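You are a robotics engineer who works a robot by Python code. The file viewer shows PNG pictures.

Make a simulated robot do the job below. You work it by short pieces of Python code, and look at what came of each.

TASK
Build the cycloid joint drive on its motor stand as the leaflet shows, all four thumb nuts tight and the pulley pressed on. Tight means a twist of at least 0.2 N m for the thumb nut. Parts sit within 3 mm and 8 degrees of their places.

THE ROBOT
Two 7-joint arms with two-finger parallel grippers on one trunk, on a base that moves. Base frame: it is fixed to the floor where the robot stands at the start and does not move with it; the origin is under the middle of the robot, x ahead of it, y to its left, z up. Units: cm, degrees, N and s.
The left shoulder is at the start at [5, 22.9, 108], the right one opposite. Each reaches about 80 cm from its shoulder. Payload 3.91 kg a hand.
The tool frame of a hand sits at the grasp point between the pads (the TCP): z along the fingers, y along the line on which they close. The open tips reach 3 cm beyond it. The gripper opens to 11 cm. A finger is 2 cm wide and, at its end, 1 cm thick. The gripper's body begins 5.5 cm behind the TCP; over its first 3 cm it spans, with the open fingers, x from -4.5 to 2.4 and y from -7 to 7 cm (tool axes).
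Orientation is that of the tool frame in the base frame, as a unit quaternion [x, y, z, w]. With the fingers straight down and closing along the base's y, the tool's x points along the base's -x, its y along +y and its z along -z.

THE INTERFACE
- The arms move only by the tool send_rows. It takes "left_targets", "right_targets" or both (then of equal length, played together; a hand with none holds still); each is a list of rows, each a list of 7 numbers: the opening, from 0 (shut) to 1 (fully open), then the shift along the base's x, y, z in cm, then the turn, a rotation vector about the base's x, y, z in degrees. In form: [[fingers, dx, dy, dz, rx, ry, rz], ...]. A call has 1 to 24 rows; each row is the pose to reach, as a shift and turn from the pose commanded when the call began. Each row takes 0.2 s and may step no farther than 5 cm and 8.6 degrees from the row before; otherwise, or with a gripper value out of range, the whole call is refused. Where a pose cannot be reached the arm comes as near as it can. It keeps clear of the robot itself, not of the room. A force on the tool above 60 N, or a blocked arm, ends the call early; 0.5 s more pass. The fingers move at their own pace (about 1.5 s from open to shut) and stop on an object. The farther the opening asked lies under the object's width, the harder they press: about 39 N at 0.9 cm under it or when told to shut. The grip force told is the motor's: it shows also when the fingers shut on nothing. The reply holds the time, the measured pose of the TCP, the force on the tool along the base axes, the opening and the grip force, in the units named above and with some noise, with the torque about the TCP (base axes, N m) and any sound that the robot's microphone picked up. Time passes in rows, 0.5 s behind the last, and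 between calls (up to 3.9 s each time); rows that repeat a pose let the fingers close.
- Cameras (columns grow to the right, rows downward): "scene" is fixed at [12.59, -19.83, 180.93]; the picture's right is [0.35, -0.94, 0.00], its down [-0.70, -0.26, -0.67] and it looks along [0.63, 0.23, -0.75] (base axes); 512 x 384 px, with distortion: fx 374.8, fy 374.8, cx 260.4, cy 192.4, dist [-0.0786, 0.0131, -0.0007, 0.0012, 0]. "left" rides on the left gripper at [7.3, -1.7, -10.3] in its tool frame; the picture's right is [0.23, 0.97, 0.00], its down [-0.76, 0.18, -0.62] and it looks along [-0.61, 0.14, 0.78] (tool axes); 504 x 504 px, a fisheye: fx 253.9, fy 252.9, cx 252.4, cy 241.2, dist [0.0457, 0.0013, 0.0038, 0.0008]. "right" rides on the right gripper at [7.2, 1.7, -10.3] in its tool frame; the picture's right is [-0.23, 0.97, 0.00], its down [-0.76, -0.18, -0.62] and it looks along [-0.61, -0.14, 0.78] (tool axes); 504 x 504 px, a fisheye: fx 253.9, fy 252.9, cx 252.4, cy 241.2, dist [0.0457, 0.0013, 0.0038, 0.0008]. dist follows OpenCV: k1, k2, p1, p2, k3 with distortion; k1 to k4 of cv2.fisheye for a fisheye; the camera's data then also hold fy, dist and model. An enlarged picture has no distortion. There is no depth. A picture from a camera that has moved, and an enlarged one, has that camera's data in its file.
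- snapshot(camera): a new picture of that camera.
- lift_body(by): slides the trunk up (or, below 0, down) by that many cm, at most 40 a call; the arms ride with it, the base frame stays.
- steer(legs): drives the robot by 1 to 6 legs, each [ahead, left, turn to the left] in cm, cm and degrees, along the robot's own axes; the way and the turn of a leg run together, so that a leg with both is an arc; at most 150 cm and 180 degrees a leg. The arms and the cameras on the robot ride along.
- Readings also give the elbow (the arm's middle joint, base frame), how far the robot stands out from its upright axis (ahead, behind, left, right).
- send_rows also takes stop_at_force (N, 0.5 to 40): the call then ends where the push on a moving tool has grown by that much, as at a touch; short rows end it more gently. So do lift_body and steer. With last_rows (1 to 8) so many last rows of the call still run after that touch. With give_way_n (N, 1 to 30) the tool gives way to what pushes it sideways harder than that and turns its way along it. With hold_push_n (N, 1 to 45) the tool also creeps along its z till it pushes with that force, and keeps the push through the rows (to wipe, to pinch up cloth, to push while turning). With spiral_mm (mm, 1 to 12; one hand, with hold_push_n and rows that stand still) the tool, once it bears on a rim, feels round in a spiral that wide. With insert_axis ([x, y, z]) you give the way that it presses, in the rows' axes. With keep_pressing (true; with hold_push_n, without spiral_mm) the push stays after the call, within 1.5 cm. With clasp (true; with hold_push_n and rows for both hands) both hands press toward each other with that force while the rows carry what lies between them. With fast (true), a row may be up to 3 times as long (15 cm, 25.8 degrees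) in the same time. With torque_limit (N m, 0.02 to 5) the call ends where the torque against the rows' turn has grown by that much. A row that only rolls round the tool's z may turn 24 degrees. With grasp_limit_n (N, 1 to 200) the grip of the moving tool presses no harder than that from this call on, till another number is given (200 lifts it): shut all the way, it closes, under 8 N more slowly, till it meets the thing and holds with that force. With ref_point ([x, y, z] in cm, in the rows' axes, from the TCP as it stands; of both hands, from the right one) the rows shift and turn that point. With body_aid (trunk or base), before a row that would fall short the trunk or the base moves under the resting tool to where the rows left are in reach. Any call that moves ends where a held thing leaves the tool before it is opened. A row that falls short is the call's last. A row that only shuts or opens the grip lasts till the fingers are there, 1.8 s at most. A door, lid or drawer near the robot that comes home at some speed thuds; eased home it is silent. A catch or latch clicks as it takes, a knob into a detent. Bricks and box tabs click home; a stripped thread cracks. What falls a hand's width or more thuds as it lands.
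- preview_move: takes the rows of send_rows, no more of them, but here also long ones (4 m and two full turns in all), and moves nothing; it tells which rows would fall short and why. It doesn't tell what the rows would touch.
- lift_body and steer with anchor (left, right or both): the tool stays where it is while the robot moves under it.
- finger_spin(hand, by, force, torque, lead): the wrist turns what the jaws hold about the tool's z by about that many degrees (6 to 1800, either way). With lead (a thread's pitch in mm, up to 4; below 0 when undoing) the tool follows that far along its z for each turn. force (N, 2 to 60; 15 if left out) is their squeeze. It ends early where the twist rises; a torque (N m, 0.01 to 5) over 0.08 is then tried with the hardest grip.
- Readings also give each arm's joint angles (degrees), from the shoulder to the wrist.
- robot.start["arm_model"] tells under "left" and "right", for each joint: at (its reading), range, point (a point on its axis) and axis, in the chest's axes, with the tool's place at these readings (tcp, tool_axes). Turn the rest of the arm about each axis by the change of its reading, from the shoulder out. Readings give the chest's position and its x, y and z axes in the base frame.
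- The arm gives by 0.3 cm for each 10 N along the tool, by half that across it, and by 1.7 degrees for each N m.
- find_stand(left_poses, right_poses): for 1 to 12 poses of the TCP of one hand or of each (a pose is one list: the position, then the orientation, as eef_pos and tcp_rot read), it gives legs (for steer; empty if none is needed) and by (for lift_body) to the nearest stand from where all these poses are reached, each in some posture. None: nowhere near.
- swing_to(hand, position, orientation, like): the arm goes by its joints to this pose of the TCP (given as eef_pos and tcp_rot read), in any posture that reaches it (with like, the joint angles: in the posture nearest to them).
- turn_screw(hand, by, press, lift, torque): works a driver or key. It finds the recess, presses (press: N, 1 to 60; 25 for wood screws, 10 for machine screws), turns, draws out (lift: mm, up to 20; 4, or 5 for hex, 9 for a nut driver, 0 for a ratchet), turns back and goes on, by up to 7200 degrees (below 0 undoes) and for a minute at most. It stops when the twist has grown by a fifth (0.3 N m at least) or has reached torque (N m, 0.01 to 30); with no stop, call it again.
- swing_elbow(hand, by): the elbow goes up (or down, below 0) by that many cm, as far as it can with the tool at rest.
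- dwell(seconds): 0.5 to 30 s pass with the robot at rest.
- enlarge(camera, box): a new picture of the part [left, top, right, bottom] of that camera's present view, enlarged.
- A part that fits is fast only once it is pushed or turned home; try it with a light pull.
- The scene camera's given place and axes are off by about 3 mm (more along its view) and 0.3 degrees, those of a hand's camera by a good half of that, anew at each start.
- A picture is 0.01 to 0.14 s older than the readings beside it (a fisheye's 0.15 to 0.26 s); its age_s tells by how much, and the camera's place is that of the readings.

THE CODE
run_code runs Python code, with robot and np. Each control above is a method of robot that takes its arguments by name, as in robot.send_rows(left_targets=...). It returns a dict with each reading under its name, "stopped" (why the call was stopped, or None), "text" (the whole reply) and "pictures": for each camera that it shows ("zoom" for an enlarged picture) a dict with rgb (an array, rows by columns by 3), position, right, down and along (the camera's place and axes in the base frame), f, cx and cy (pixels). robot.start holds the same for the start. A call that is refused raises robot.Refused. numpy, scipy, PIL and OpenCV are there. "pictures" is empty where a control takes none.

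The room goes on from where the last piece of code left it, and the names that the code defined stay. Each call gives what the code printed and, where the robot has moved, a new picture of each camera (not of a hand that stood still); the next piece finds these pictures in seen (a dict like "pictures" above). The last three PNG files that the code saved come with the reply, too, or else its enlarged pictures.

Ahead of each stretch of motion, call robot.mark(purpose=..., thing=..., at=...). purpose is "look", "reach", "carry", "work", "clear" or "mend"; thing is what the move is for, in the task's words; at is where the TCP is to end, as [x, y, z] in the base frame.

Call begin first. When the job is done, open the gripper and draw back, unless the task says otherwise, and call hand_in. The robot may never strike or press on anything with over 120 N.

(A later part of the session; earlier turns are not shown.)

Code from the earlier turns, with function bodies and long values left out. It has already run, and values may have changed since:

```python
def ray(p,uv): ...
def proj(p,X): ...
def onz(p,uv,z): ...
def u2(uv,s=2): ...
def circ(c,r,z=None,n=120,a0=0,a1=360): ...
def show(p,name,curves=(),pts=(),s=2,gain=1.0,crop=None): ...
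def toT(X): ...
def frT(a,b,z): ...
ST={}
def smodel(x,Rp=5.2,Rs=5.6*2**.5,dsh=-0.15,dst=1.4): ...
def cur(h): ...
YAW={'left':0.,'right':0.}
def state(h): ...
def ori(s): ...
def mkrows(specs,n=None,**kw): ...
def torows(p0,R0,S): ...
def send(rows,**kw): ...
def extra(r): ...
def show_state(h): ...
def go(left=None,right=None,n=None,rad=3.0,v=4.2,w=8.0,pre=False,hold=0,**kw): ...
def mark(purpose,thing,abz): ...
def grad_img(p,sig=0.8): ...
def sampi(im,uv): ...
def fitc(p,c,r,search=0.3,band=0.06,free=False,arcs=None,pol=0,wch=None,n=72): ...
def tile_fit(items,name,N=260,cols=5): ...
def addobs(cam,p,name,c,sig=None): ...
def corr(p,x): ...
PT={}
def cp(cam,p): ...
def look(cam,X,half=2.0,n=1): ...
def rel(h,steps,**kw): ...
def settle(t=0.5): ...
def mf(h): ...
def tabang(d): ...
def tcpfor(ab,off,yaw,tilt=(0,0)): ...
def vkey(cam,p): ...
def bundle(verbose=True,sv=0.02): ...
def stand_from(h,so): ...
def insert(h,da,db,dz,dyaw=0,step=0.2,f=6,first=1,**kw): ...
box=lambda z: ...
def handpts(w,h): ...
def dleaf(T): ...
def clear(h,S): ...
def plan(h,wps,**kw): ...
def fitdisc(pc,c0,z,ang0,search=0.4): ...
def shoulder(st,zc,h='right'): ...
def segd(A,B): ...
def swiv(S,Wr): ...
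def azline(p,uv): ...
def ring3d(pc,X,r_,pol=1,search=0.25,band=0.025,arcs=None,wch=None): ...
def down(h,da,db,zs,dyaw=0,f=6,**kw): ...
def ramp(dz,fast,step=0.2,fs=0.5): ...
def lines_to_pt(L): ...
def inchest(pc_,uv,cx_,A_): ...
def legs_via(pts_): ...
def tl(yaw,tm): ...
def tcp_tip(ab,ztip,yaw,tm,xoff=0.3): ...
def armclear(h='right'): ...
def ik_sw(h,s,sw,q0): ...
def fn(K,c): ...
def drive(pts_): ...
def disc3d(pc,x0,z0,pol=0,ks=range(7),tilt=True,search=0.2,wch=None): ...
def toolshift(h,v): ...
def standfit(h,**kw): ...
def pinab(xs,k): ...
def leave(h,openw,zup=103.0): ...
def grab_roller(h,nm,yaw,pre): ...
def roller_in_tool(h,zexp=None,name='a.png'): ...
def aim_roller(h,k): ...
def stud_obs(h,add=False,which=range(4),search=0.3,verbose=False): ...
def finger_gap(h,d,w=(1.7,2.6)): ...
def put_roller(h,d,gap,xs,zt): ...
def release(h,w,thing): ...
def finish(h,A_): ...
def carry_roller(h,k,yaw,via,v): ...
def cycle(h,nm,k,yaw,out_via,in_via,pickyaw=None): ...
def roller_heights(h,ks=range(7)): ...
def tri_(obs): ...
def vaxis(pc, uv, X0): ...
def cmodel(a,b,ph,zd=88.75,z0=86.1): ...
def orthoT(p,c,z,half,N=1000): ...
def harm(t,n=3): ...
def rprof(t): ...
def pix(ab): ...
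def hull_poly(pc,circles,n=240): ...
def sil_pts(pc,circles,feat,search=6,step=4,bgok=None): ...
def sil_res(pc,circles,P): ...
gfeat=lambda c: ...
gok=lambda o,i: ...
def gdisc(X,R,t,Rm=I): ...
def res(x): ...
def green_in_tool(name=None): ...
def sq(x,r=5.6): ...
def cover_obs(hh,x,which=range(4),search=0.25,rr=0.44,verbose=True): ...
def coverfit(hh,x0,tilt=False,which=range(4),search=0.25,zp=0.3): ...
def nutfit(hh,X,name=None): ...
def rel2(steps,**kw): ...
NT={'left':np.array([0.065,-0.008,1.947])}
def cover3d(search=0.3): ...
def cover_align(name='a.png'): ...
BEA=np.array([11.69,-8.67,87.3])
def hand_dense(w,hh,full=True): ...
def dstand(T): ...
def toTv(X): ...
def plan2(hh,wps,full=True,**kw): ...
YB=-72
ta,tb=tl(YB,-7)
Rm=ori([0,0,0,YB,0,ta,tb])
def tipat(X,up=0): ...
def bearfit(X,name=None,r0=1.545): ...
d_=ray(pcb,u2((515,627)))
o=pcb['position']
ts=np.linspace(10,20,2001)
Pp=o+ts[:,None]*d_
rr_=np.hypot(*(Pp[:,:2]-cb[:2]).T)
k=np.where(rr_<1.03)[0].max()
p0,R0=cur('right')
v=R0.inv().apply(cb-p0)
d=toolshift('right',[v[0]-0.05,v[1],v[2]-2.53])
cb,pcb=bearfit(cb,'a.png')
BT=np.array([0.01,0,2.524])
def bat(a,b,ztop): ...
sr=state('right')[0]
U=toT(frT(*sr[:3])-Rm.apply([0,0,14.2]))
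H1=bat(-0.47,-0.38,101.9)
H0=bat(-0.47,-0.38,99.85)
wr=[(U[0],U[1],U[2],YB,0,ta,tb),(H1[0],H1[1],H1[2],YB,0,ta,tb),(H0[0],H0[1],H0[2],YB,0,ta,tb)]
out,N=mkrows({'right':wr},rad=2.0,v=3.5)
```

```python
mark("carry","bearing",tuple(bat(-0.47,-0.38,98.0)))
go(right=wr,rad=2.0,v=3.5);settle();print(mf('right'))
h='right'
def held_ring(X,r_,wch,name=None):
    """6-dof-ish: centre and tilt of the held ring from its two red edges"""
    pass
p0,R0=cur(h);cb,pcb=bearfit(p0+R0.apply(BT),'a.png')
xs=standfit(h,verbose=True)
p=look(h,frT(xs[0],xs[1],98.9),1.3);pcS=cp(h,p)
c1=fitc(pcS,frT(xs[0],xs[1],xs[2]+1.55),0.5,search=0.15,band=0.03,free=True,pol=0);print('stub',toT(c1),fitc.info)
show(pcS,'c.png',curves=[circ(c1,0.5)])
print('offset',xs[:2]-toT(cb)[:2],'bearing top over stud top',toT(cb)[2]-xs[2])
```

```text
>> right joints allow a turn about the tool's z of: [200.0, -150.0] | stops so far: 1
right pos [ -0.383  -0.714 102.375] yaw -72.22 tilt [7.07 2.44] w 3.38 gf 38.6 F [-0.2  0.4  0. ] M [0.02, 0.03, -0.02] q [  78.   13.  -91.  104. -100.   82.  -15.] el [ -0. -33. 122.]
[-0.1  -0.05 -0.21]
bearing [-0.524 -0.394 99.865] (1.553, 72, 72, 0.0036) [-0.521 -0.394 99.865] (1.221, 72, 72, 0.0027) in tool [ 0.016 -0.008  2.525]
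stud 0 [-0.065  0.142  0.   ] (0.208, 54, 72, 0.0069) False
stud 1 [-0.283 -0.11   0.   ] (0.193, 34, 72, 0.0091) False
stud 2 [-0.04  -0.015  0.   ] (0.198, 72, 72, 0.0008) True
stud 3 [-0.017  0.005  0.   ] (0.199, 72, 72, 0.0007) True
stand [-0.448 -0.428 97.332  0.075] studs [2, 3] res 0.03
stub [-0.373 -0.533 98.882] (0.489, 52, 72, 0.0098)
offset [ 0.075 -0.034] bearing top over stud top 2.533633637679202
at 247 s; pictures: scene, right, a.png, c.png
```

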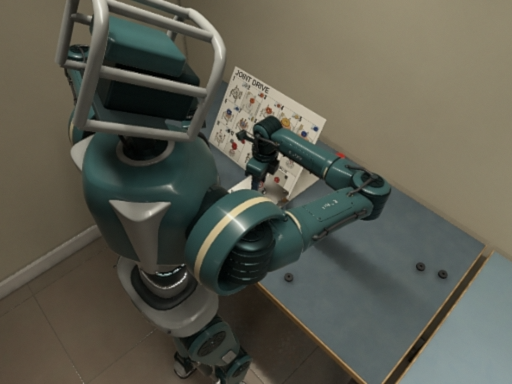

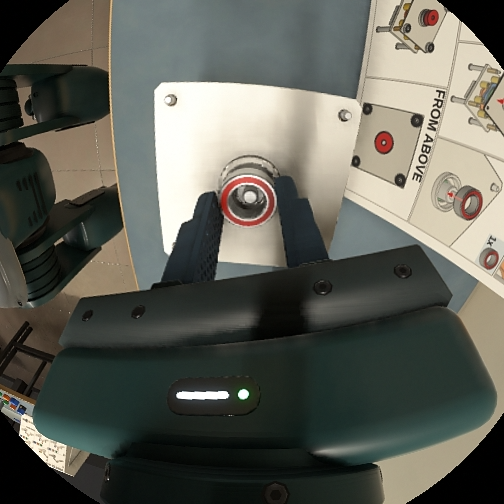

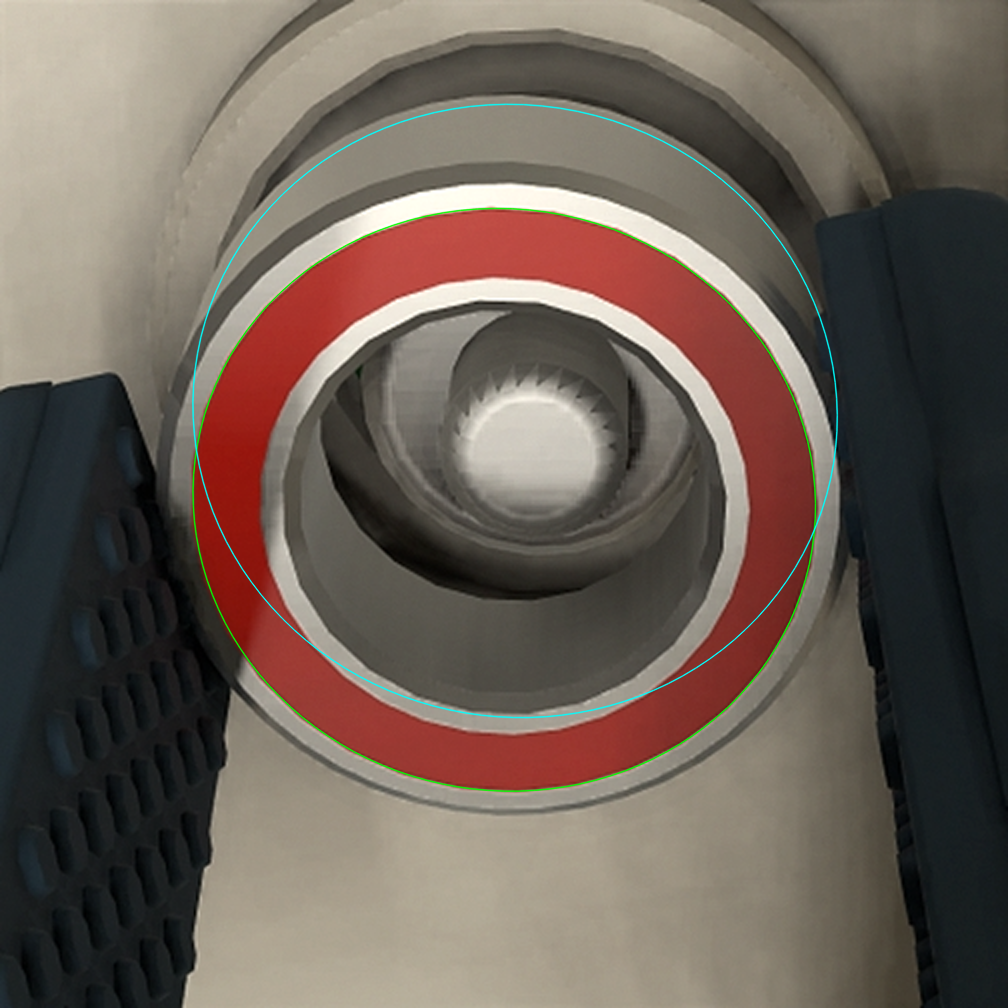

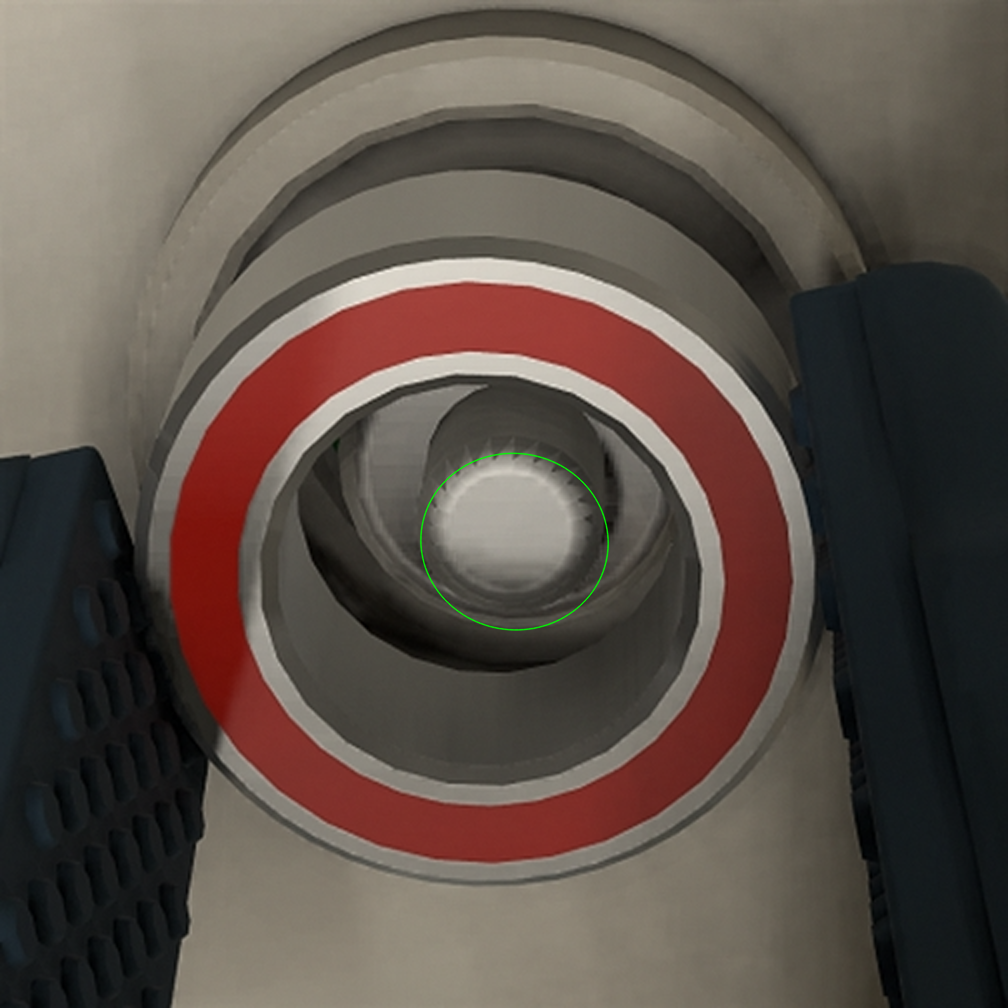

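```python
print('stub',toT(onz(pcS,u2((512,528)),xs[2]+1.68)))
z0=state(h)[0][2]
mark("work","bearing",tuple(bat(-0.47,-0.38,97.95)))
zs=[-0.1]+[-0.1+z for z in ramp(1.95,0,step=0.2)]
r=rel(h,[(0,0.045,-0.015,z,0,-0.4,-0.7) for z in zs],stop_at_force=7)
settle();print('went',z0-state(h)[0][2],mf(h))
p0,R0=cur(h);cb,pcb=bearfit(p0+R0.apply(BT),'a.png')
xs=standfit(h);print('offset',xs[:2]-toT(cb)[:2],'bearing top over stud top',toT(cb)[2]-xs[2])
```

```text
stub [-0.389 -0.4   99.012]
dt 3.0 stops so far: 1 | stopped in row 11 (right hand): the force on the tool changed by as much as was asked; the commanded pose now lies on the row's line, as far along as the tool got
right pos [ -0.394  -0.724 100.693] yaw -72.17 tilt [6.36 1.75] w 3.38 gf 39.7 F [ 0.4 -0.4  0.7] M [-0.02, 0.07, 0.0] q [  77.   12.  -93.  104. -102.   81.  -15.] el [ -0. -33. 121.]
went 1.673966520447138 [-0.07  0.49  0.36]
bearing [-0.48  -0.43  98.187] (1.557, 72, 72, 0.0019) [-0.478 -0.429 98.187] (1.224, 72, 72, 0.0011) in tool [ 0.013 -0.007  2.524]
stand [-0.47  -0.4   97.414  0.133] studs [2, 3] res 0.04
offset [0.01 0.03] bearing top over stud top 0.7729970555222252
at 251 s; pictures: scene, right, a.png
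```

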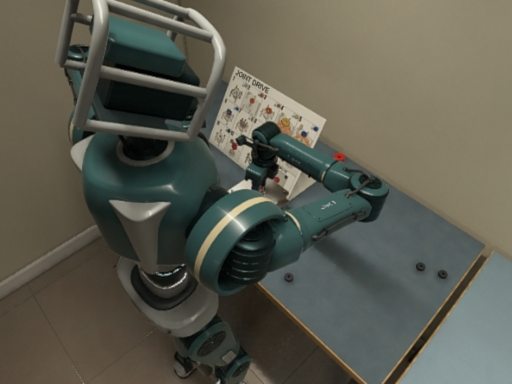

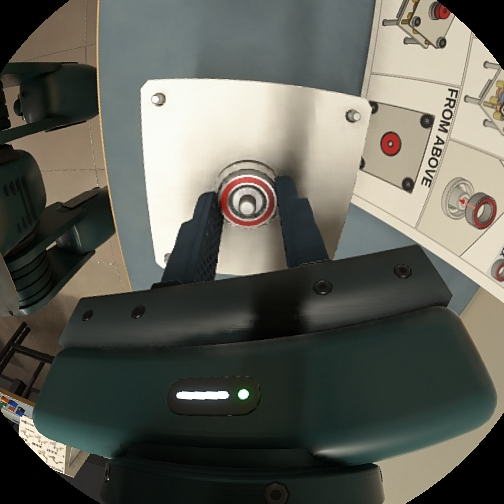

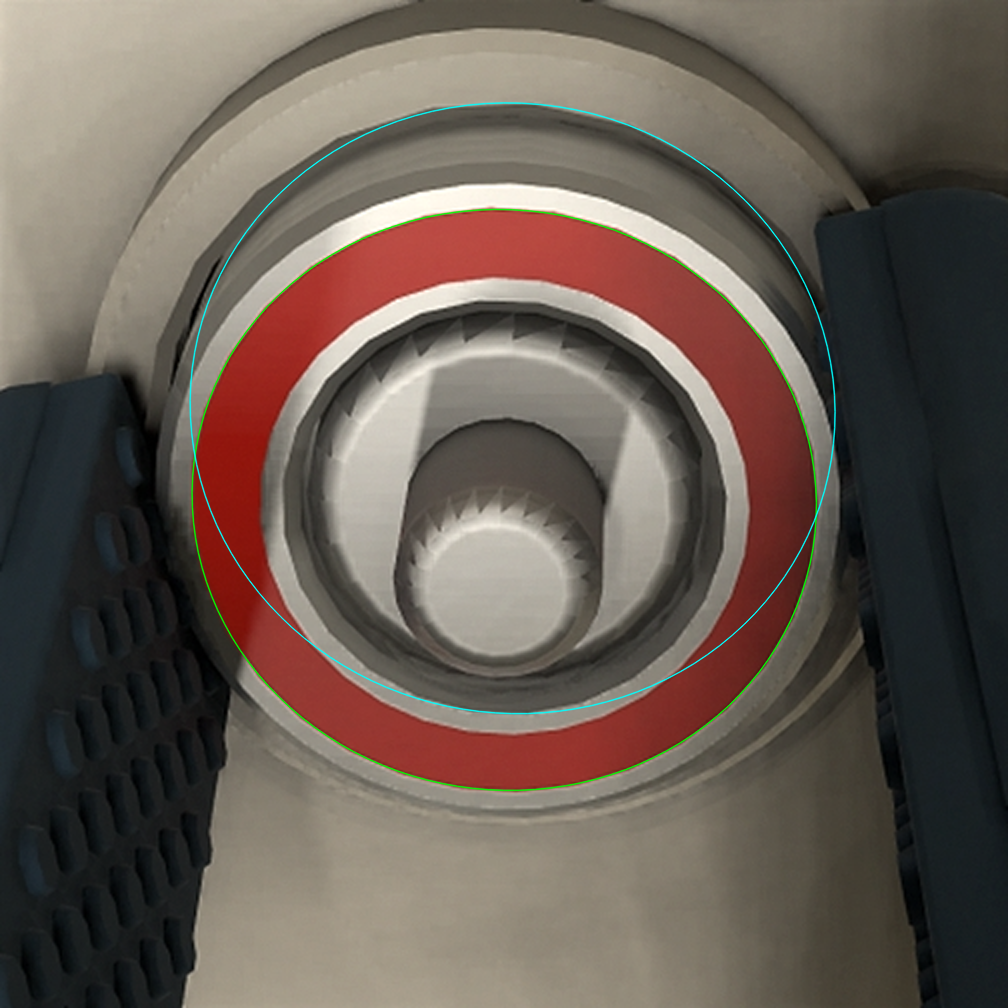

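```python
release(h,4.2,"bearing");settle()
p0,R0=cur(h);cb,pcb=bearfit(p0+R0.apply(BT),'a.png')
c3,inf=ring3d(pcb,cb,1.555,wch=[1,-0.5,-0.5],search=0.1,band=0.04)
xs=standfit(h);print('by size',toT(c3),'offset',xs[:2]-toT(c3)[:2],'bearing top over stud top',toT(c3)[2]-xs[2])
P=vaxis(pcb,proj(pcb,cb),frT(xs[0]-0.015,xs[1]-0.015,0));print('by axis',P[2]-xs[2])
# boss top and seat from the picture taken before the bearing went in
p=look(h,frT(xs[0],xs[1],97.5),2.8);pc=cp(h,p)
show(pc,'c.png',curves=[circ(frT(xs[0]-0.03,xs[1]-0.03,xs[2]-0.7),2.2),circ(frT(xs[0]-0.03,xs[1]-0.03,xs[2]),2.12)])
```

```text
dt 0.5 stops so far: 1
right pos [ -0.389  -0.732 100.685] yaw -72.19 tilt [6.35 1.78] w 4.18 gf 0.0 F [-0.1 -0.4  0.2] M [-0.02, 0.0, 0.0] q [  77.   12.  -93.  104. -102.   81.  -15.] el [ -0. -33. 121.]
bearing [-0.476 -0.348 98.187] (1.531, 72, 72, 0.0016) [-0.476 -0.347 98.187] (1.204, 72, 72, 0.0008) in tool [0.091 0.022 2.533]
stand [-0.47  -0.4   97.414  0.133] studs [2, 3] res 0.04
by size [-0.477 -0.439 97.975] offset [0.007 0.039] bearing top over stud top 0.5607290745692382
by axis 0.6155880598817163
at 252 s; pictures: scene, right, a.png, c.png
```

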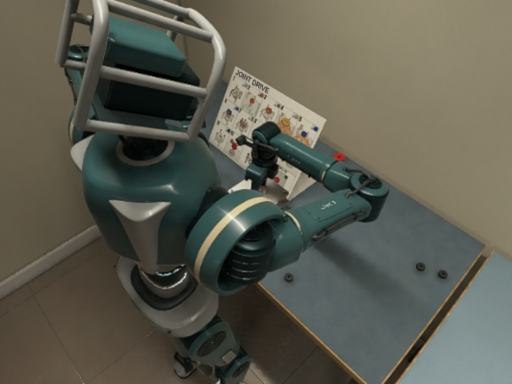

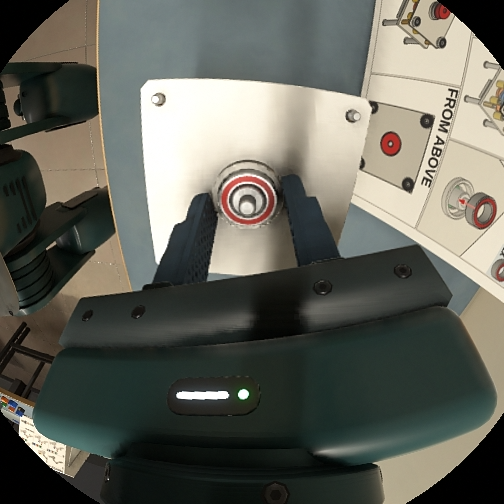

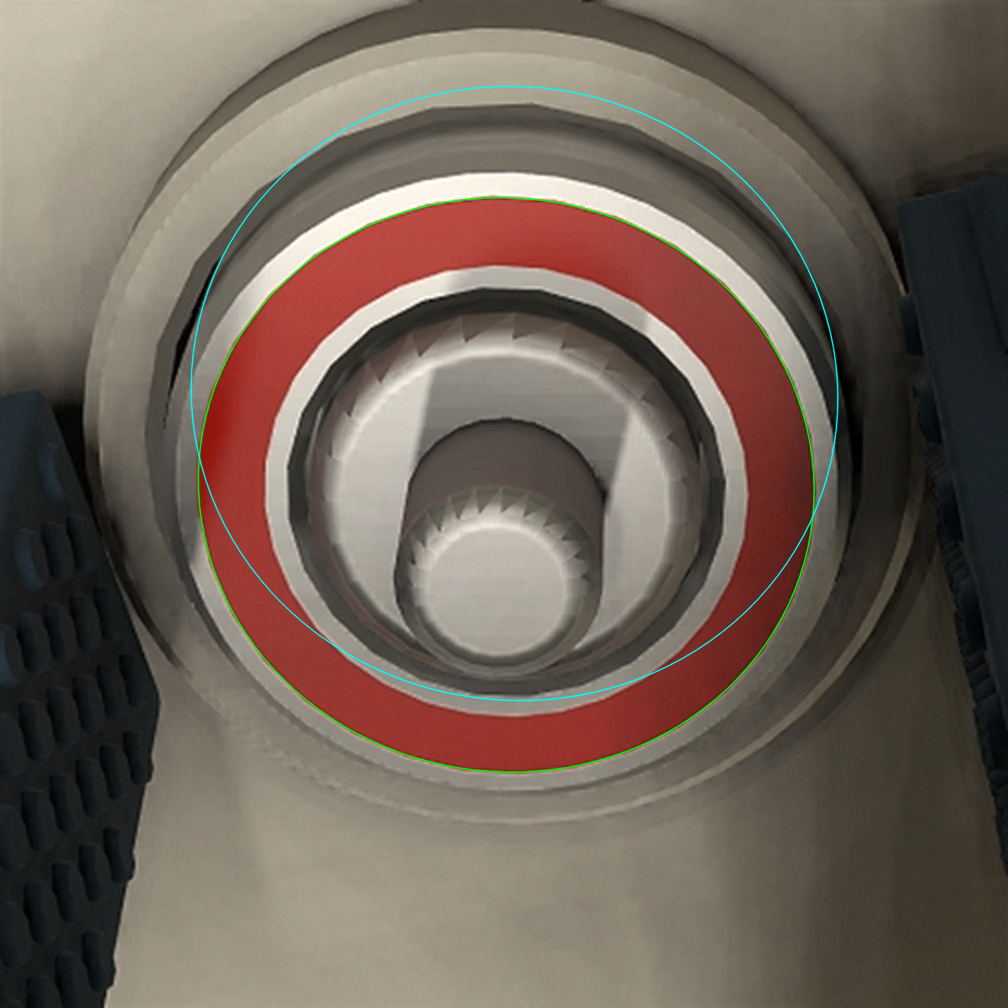

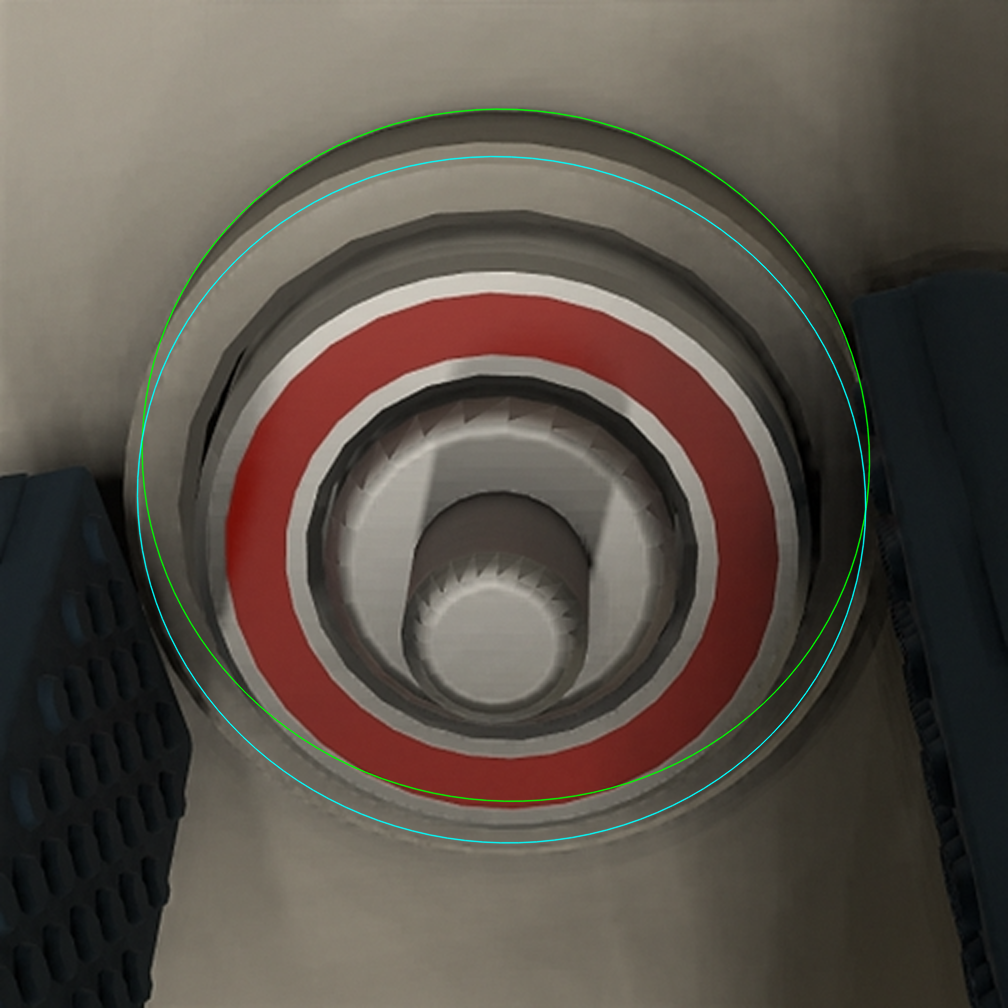

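```python
STD=np.array([-0.45,-0.42,97.38,0.17])
def studab(x,i): return toT(smodel(x,dst=0)[8+i])[:2]
sl=state('left')[0];sr=state('right')[0]
YL=122;t=tcpfor(studab(STD,3),NT['left'],YL);print(t)
wl=[(-5.5,17,104,45,0),(t[0],t[1],103.6,YL,0),(t[0],t[1],101.1,YL,0)]
N2=toT(PT['n2'])
U=toT(frT(*sr[:3])-Rm.apply([0,0,3.3]))
wr=[(U[0],U[1],U[2],sr[3],4.2,sr[5],sr[6]),(-4,-14,103,-85,4.4),(N2[0],N2[1],94,-100,4.4),(N2[0],N2[1],90.0,-100,4.4)]
def both_clear(wl,wr,**kw):
    out,N=mkrows({'left':wl,'right':wr},**kw);from scipy.spatial import cKDTree
    ds=[]
    for a_,b_ in zip(out['left'][2],out['right'][2]):
        A_=frT(*a_[:3])+ori(a_).apply(hand_dense(3,'left'));B_=frT(*b_[:3])+ori(b_).apply(hand_dense(4,'right'))
        ds.append(cKDTree(A_).query(B_)[0].min())
    print('hands apart',np.round(ds,0));go(left=wl,right=wr,pre=True,**kw)
plan2('left',wl,rad=2.0);plan2('right',wr,rad=2.0);both_clear(wl,wr,rad=2.0)
```

```text
[-6.108  5.214]
leaflet [18.6 18.8 19.1 19.3 19.5 19.7 19.4 19.2 19.  18.6 18.3 18.2 18.1 18.2 18.4 18.7 18.8 18.8 18.7 18.7 18.6 18.1 17.5] 
stand [15.6 15.2 14.7 14.  13.5 12.9 12.1 11.4 10.7 10.1  9.4  8.7  7.9  7.   6.2  5.5  4.9  4.2  3.5  3.2  3.   2.   1.1] 
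wall 42.4
N 23 left hand would fall short: row 18, 19, 20, 21, 22, 23 (row 18: the arm would meet the other arm; short by 0.4 cm and 2.0 degrees; the last pose is in reach with the trunk moved by -15.0 cm; with body_aid the robot looks for a place from which the rows are in reach)
leaflet [11.8 12.6 13.5 14.7 16.3 18.3 20.3 22.  22.5 21.8 21.3] 
stand [0.  0.7 1.7 3.1 4.1 6.3 9.  9.4 8.6 7.4 6.9] 
wall 37.4
N 11 every row is in reach
hands apart [ 8.  8.  8.  8.  9. 10. 12. 12. 13. 14. 13. 12. 11. 11. 11. 11. 12. 12. 13. 13. 14. 14. 13.]
N 23 every row is in reach
at 252 s; pictures: scene
```

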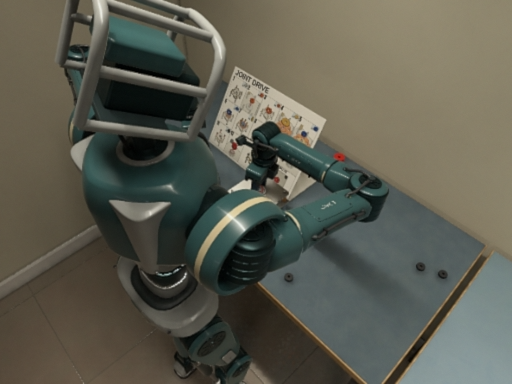

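```python
mark("carry","first thumb nut",(t[0],t[1],100.3))
go(left=wl,right=wr,rad=2.0);settle()
xs=standfit('left',verbose=True)
pl,Rl=cur('left');cn,pcn=nutfit('left',pl+Rl.apply(NT['left']),'a.png')
p=look('left',frT(xs[0],xs[1],98),2.3);pc=cp('left',p)
c3,inf=ring3d(pc,frT(xs[0],xs[1],xs[2]+0.56),1.555,wch=[1,-0.5,-0.5],search=0.2,band=0.04);print('bearing',toT(c3),inf)
cn2,pcn2=nutfit('right',frT(N2[0],N2[1],87.3),'c.png')
```

```text
>> left joints allow a turn about the tool's z of: [210.0, -140.0] | right joints allow a turn about the tool's z of: [210.0, -200.0] | stops so far: 1
left pos [ -6.113   5.217 101.151] yaw 121.75 tilt [-0.23 -0.11] w 2.46 gf 38.9 F [ 0.2 -0.1 -0.5] M [0.01, 0.03, -0.01] q [  89.   37. -107.  132. -103.   77.   37.] el [ -5.  35. 127.]
right pos [-10.257 -23.356  89.869] yaw -99.38 tilt [ 0.13 -0.33] w 4.39 gf 0.0 F [-0.   0.5  1.3] M [0.01, 0.01, -0.03] q [  62.   53. -108.  132. -132.   74.    9.] el [-12. -52. 118.]
stud 0 [ 0.073 -0.108  0.   ] (0.196, 72, 72, 0.0027) True
stud 2 [-0.021 -0.201  0.   ] (0.194, 61, 72, 0.0032) True
stud 3 [ 0.13  -0.199  0.   ] (0.194, 57, 72, 0.0071) False
stand [-0.42  -0.58  97.262  0.172] studs [0, 2] res 0.09
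nut [-6.019  5.193 99.206] (0.349, 58, 72, 0.0089) by size [-5.855  5.031 99.59 ] in tool [ 0.074 -0.041  1.947]
bearing [-0.413 -0.592 97.822] (1.555, 72, 72, 0.0017)
nut [-10.251 -23.32   87.3  ] (0.348, 68, 72, 0.006) by size [-10.165 -23.129  87.67 ] in tool [ 0.033 -0.002  2.579]
at 257 s; pictures: scene, right, left, a.png, c.png
```

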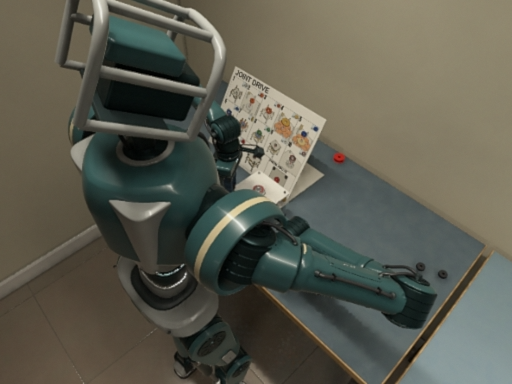

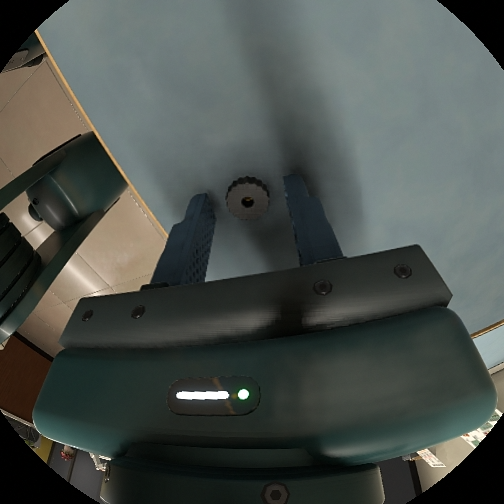

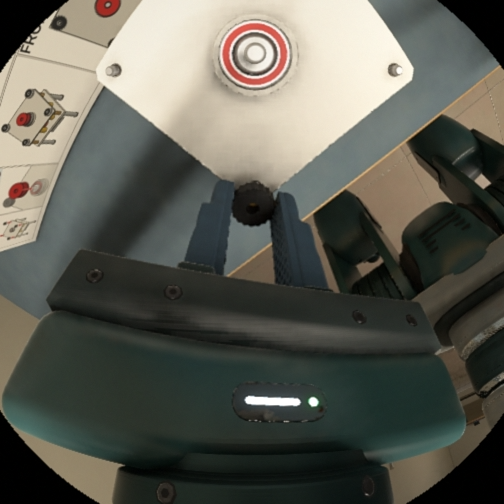

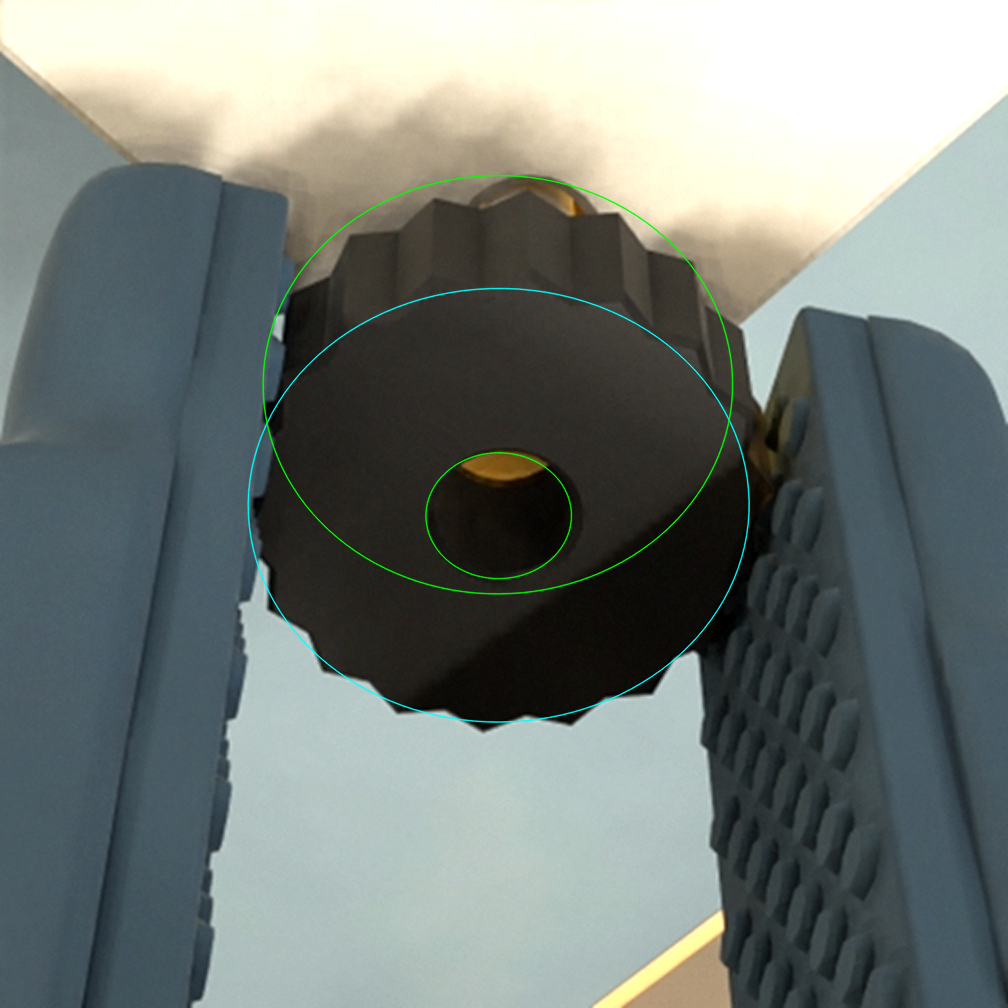

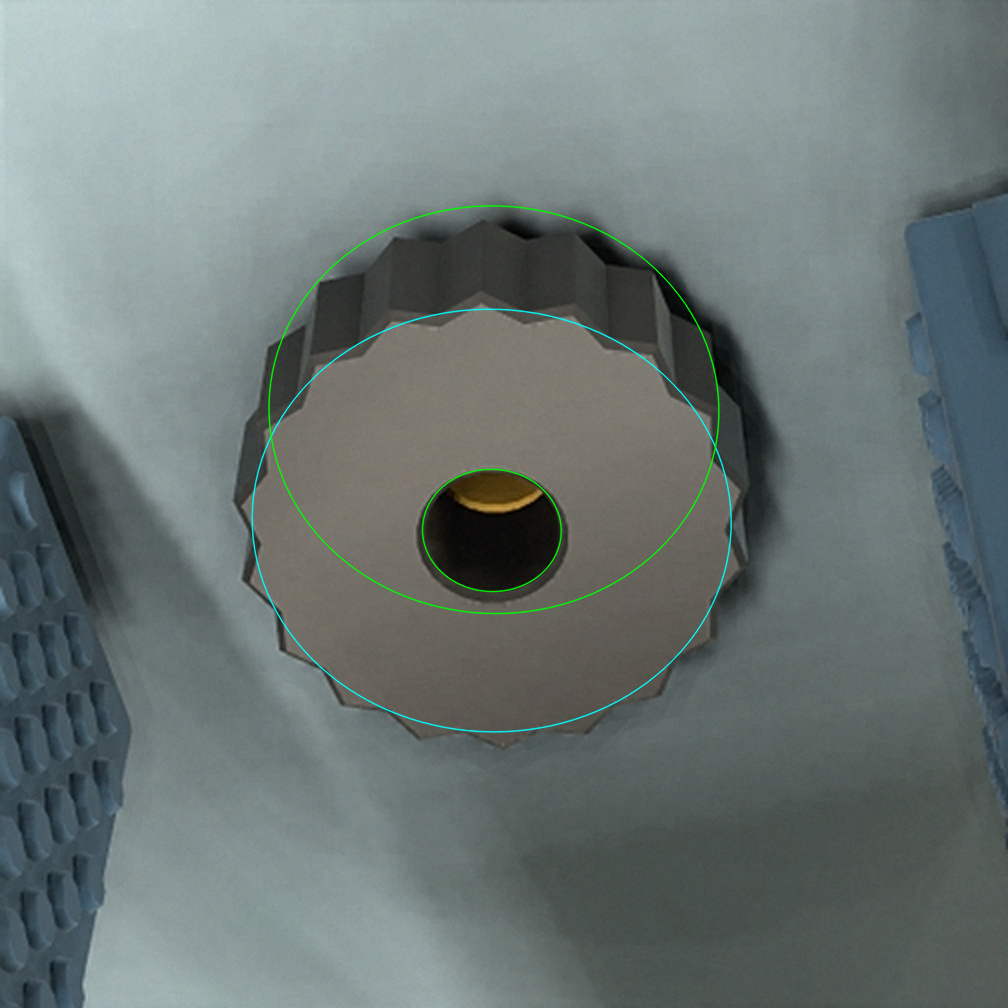

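```python
nb=toT(pl+Rl.apply(NT['left']+[0,0,1.2]));dL=studab(xs,3)-nb[:2];gap=nb[2]-xs[2];print(dL,gap)
pr,Rr=cur('right');vr=Rr.inv().apply(cn2-pr);dr=toolshift('right',[vr[0]-0.025,vr[1],0]);dzr=-(vr[2]-2.03)
r=rel2({'left':[(0,dL[0]*0.5,dL[1]*0.5,-0.1,0,0.1,0.05),(0,dL[0],dL[1],-0.25,0,0.15,0.05),(0,dL[0],dL[1],-0.35,0,0.15,0.05),(0,dL[0],dL[1],-0.35,0,0.15,0.05)],
        'right':[(3.9,dr[0],dr[1],dzr/2),(3.3,dr[0],dr[1],dzr),(3.3,dr[0],dr[1],dzr),(0,dr[0],dr[1],dzr)]})
settle()
xs=standfit('left',which=[0,2]);pl,Rl=cur('left')
nb=toT(pl+Rl.apply(NT['left']+[0,0,1.2]));dL=studab(xs,3)-nb[:2];gap=nb[2]-xs[2];print(dL,gap)
def nutfit(hh,X,name=None,ret=False):
    p=look(hh,X,1.6);pc=cp(hh,p)
    c=fitc(pc,X,0.36,search=0.3,band=0.04,free=True,pol=-1)
    c=fitc(pc,c,0.378,search=0.035,band=0.012,free=True,pol=-1);inf=fitc.info
    p0,R0=cur(hh);print('nut',toT(c),inf,'in tool',R0.inv().apply(c-p0))
    if name: show(pc,name,curves=[circ(c,inf[0]),circ(c-[0,0,0.08],1.3),circ(c-[0,0,1.0],1.3)],gain=1.8)
    return c,pc
cn2,pcn2=nutfit('right',cn2,'c.png');pr,Rr=cur('right');NT['right']=Rr.inv().apply(cn2-pr)
cn,pcn=nutfit('left',pl+Rl.apply(NT['left']),'a.png')
```

```text
[ 0.012 -0.176] 0.7439019227808075
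stops so far: 1
left pos [ -6.098   5.006 100.783] yaw 121.72 tilt [0.1  0.14] w 2.46 gf 38.8 F [ 0.1  0.3 -0.3] M [-0.01, 0.0, 0.0] q [  88.   36. -107.  131. -103.   77.   37.] el [ -5.  34. 127.]
right pos [-10.165 -23.316  89.242] yaw -100.09 tilt [ 0.14 -0.27] w 2.34 gf 39.3 F [0.5 0.4 0.4] M [0.01, 0.0, 0.03] q [  61.   52. -108.  132. -132.   74.   10.] el [-12. -52. 118.]
stand [-0.426 -0.541 97.31   0.18 ] studs [0, 2] res 0.05
[0.017 0.081] 0.33484235690495723
nut [-10.161 -23.355  87.3  ] (0.377, 72, 72, 0.0009) in tool [-0.044  0.002  1.942]
nut [-6.046  4.947 98.845] (0.377, 66, 72, 0.0031) in tool [ 0.081 -0.012  1.947]
at 259 s; pictures: scene, right, left, c.png, a.png
```

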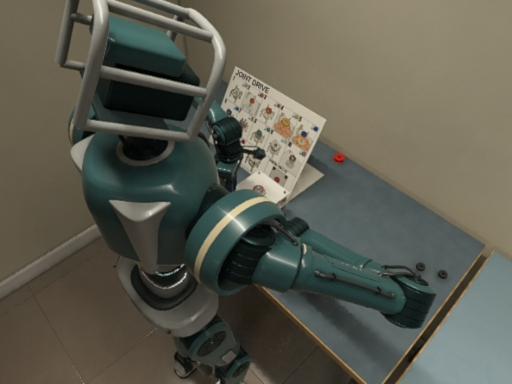

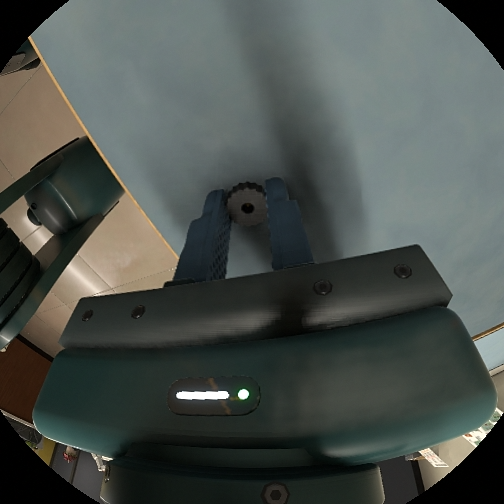

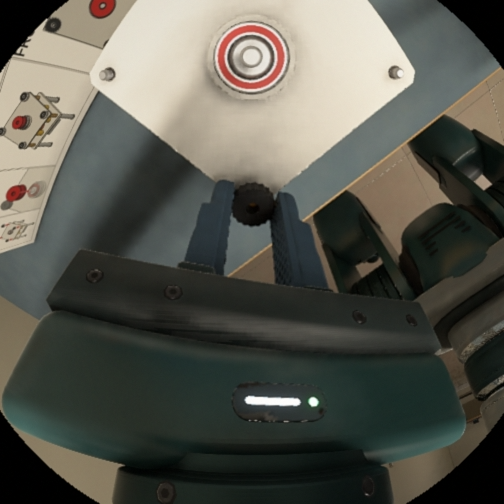

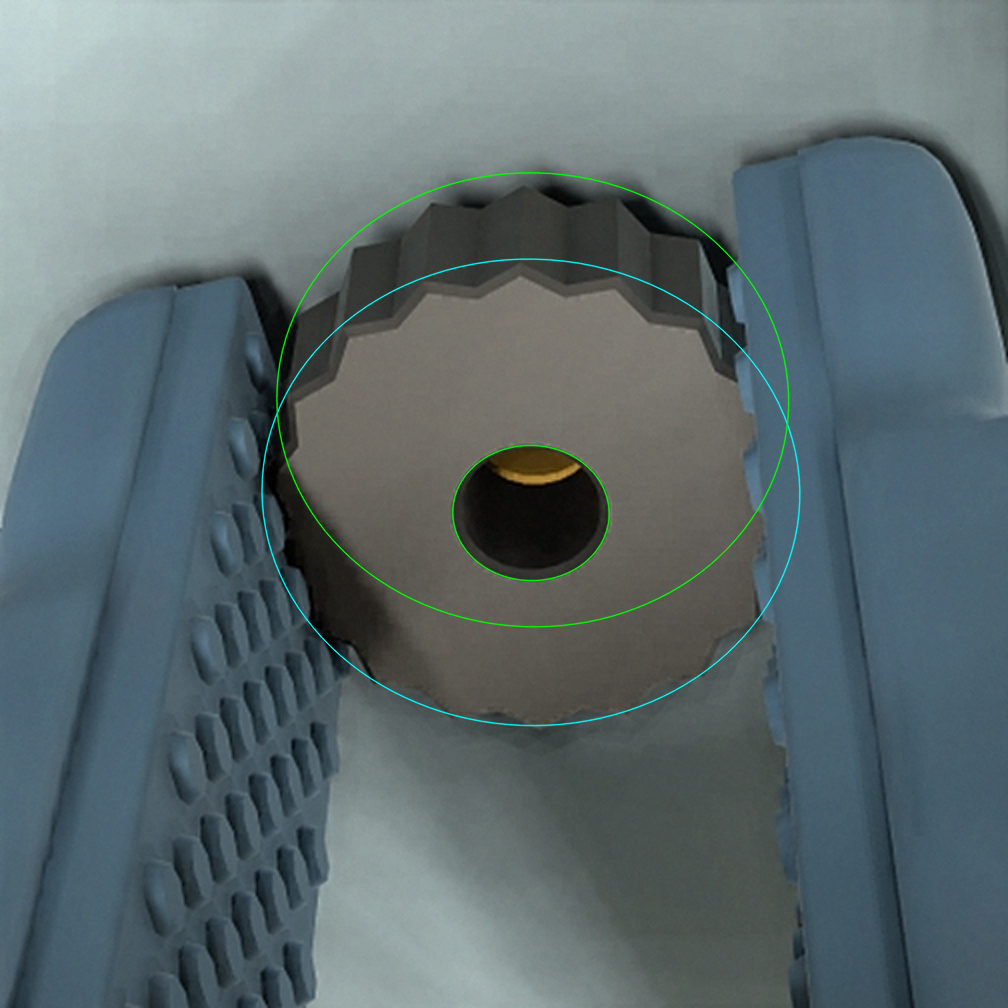

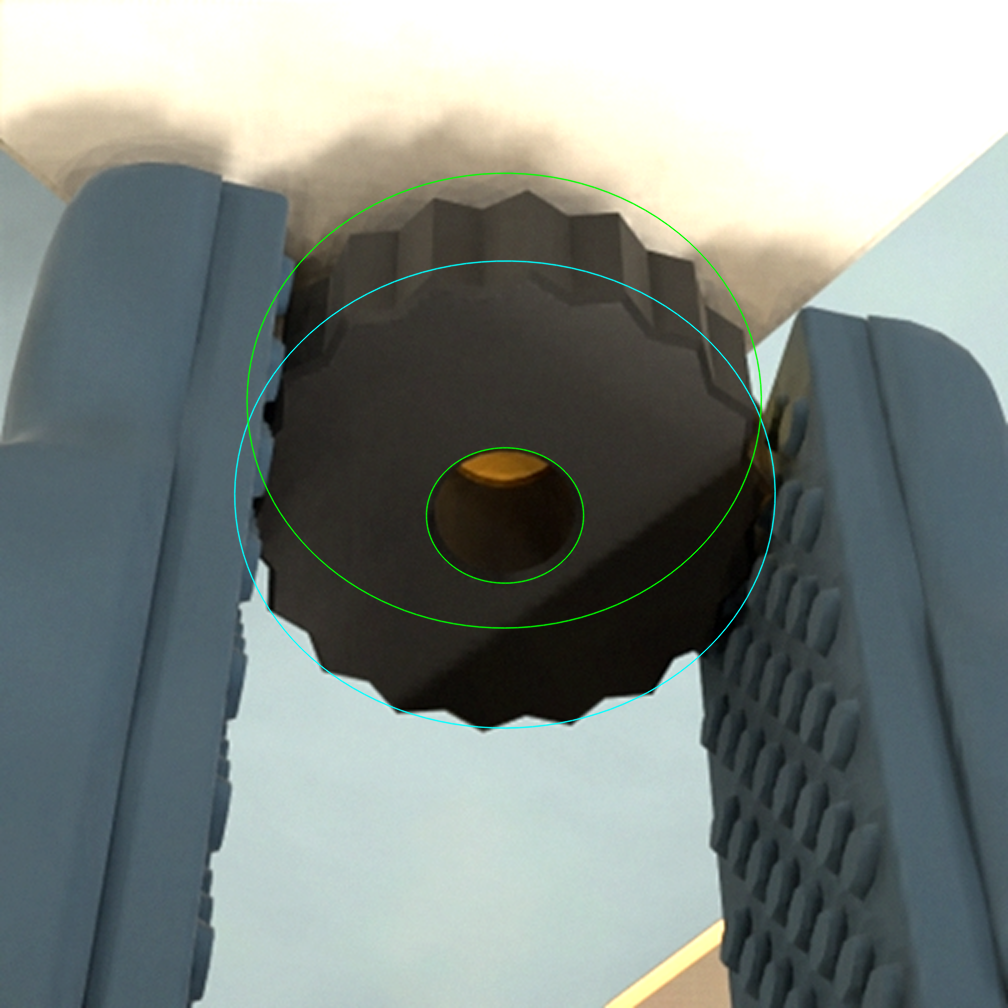

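```python
h='left';NT['left']=np.array([0.075,-0.01,1.947]);z0=state(h)[0][2]
mark("work","first thumb nut",(-6.1,5.08,99.8))
r=down(h,0.012,0.075,[-0.08]+[-0.08+z for z in ramp(0.9,0,step=0.1)],f=4)
settle();print('went',z0-state(h)[0][2],mf(h))
def nut_vs_stud(hh,i,which):
    xs=standfit(hh,which=which);p0,R0=cur(hh)
    nb=toT(p0+R0.apply(NT[hh]+[0,0,1.2]));d=studab(xs,i)-nb[:2];gap=nb[2]-xs[2];print('offset',d,'nut bottom over stud top %.2f'%gap,'TCP offset',studab(xs,i)-toT(p0+R0.apply([0,0,2.5]))[:2]);return xs,d,gap
xs,d,gap=nut_vs_stud(h,3,[0,2])
p0,R0=cur(h);cn,pcn=nutfit(h,p0+R0.apply(NT[h]),'a.png')
print(robot.finger_spin.__doc__)
```

```text
dt 2.1 stops so far: 1 | stopped in row 8 (left hand): the force on the tool changed by as much as was asked; the commanded pose now lies on the row's line, as far along as the tool got
left pos [ -5.993   4.992 100.484] yaw 121.67 tilt [0.19 0.05] w 2.46 gf 38.6 F [1.  0.6 0.8] M [-0.04, 0.0, 0.01] q [  88.   36. -108.  131. -104.   77.   37.] el [ -5.  34. 127.]
went 0.3079286539674655 [ 0.14 -0.19  0.02]
stand [-0.337 -0.612 97.39   0.319] studs [0, 2] res 0.04
offset [-0.02   0.014] nut bottom over stud top -0.05 TCP offset [ 0.027 -0.043]
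nut [-5.941  4.933 98.537] (0.376, 66, 72, 0.0021) in tool [ 0.084 -0.012  1.947]
None
at 262 s; pictures: scene, left, a.png
```

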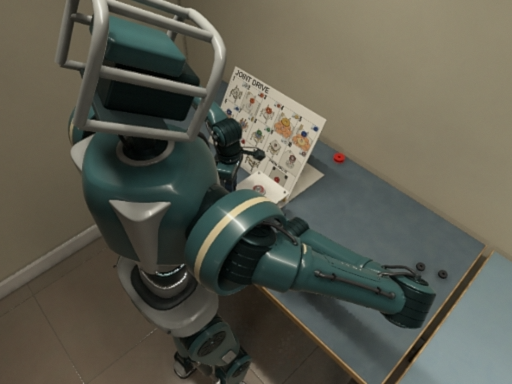

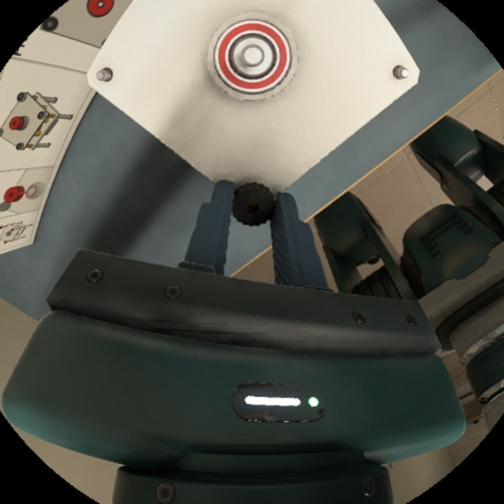

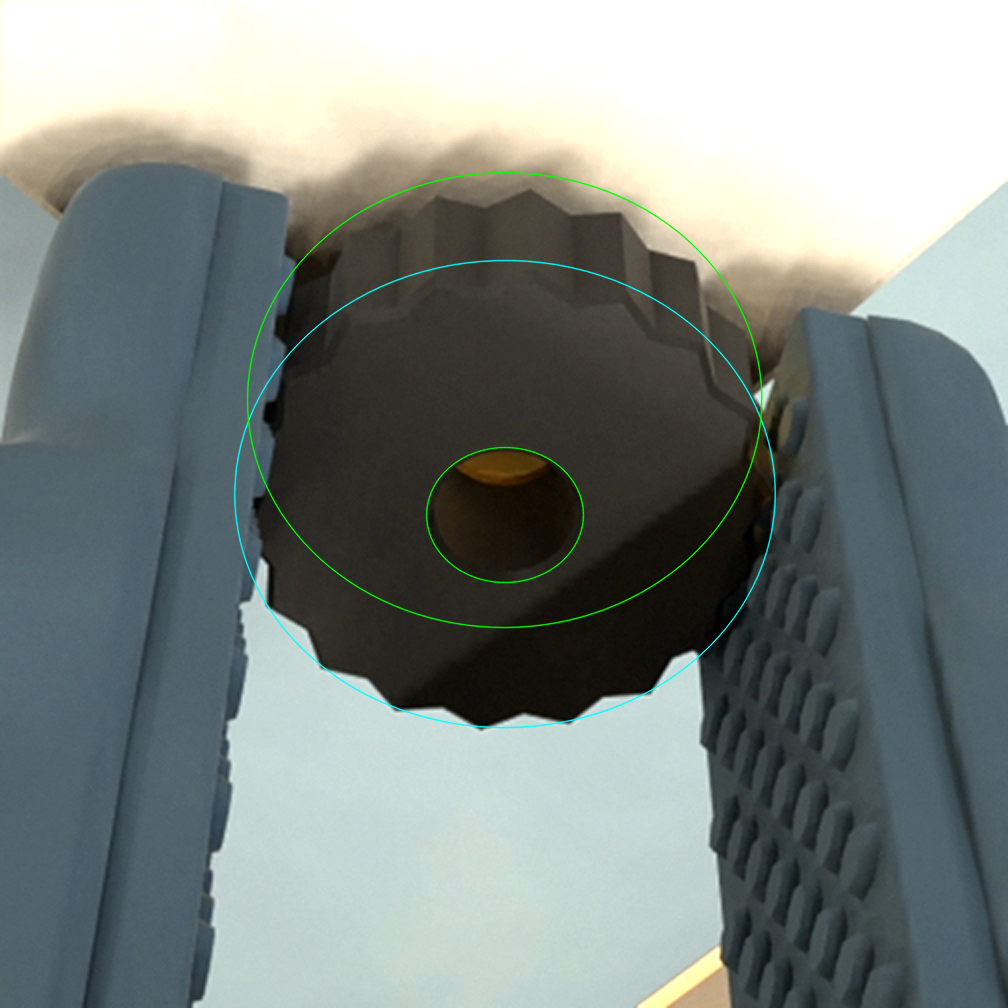

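```python
def start_thread(hh,deg=170,push=4,step=17):
    p0,R0=cur(hh);n=int(np.ceil(deg/step));zax=R0.apply([0,0,1]);ref=R0.apply([NT[hh][0],NT[hh][1],3.0])
    rows=[[0.,0,0,0,0,0,0]]*2+[[0.,0,0,0]+[float(x) for x in zax*deg*(i+1)/n] for i in range(n)]
    z0=toT(p0)[2];t0=ST['time']
    r=send({hh:rows},hold_push_n=push,ref_point=[float(x) for x in ref],torque_limit=0.15)
    YAW[hh]=YAW[hh]-deg/2;YAW[hh]=state(hh)[0][3]
    print('dt %.1f'%(ST['time']-t0),extra(r));show_state(hh);print('sank %.2f'%(z0-state(hh)[0][2]));return r
try:
    r=start_thread('left')
except robot.Refused as e: print('refused',e)
```

```text
dt 2.9 left joints allow a turn about the tool's z of: [40.0, -310.0] | stops so far: 1
left pos [ -5.938   5.182 100.314] yaw -48.24 tilt [0.36 0.2 ] w 2.45 gf 38.7 F [-1.6 -1.   3.4] M [0.04, -0.02, 0.01] q [  96.   33. -116.  131. -101.   70. -131.] el [ -4.  33. 130.]
sank 0.17
at 264 s; pictures: scene, left
```

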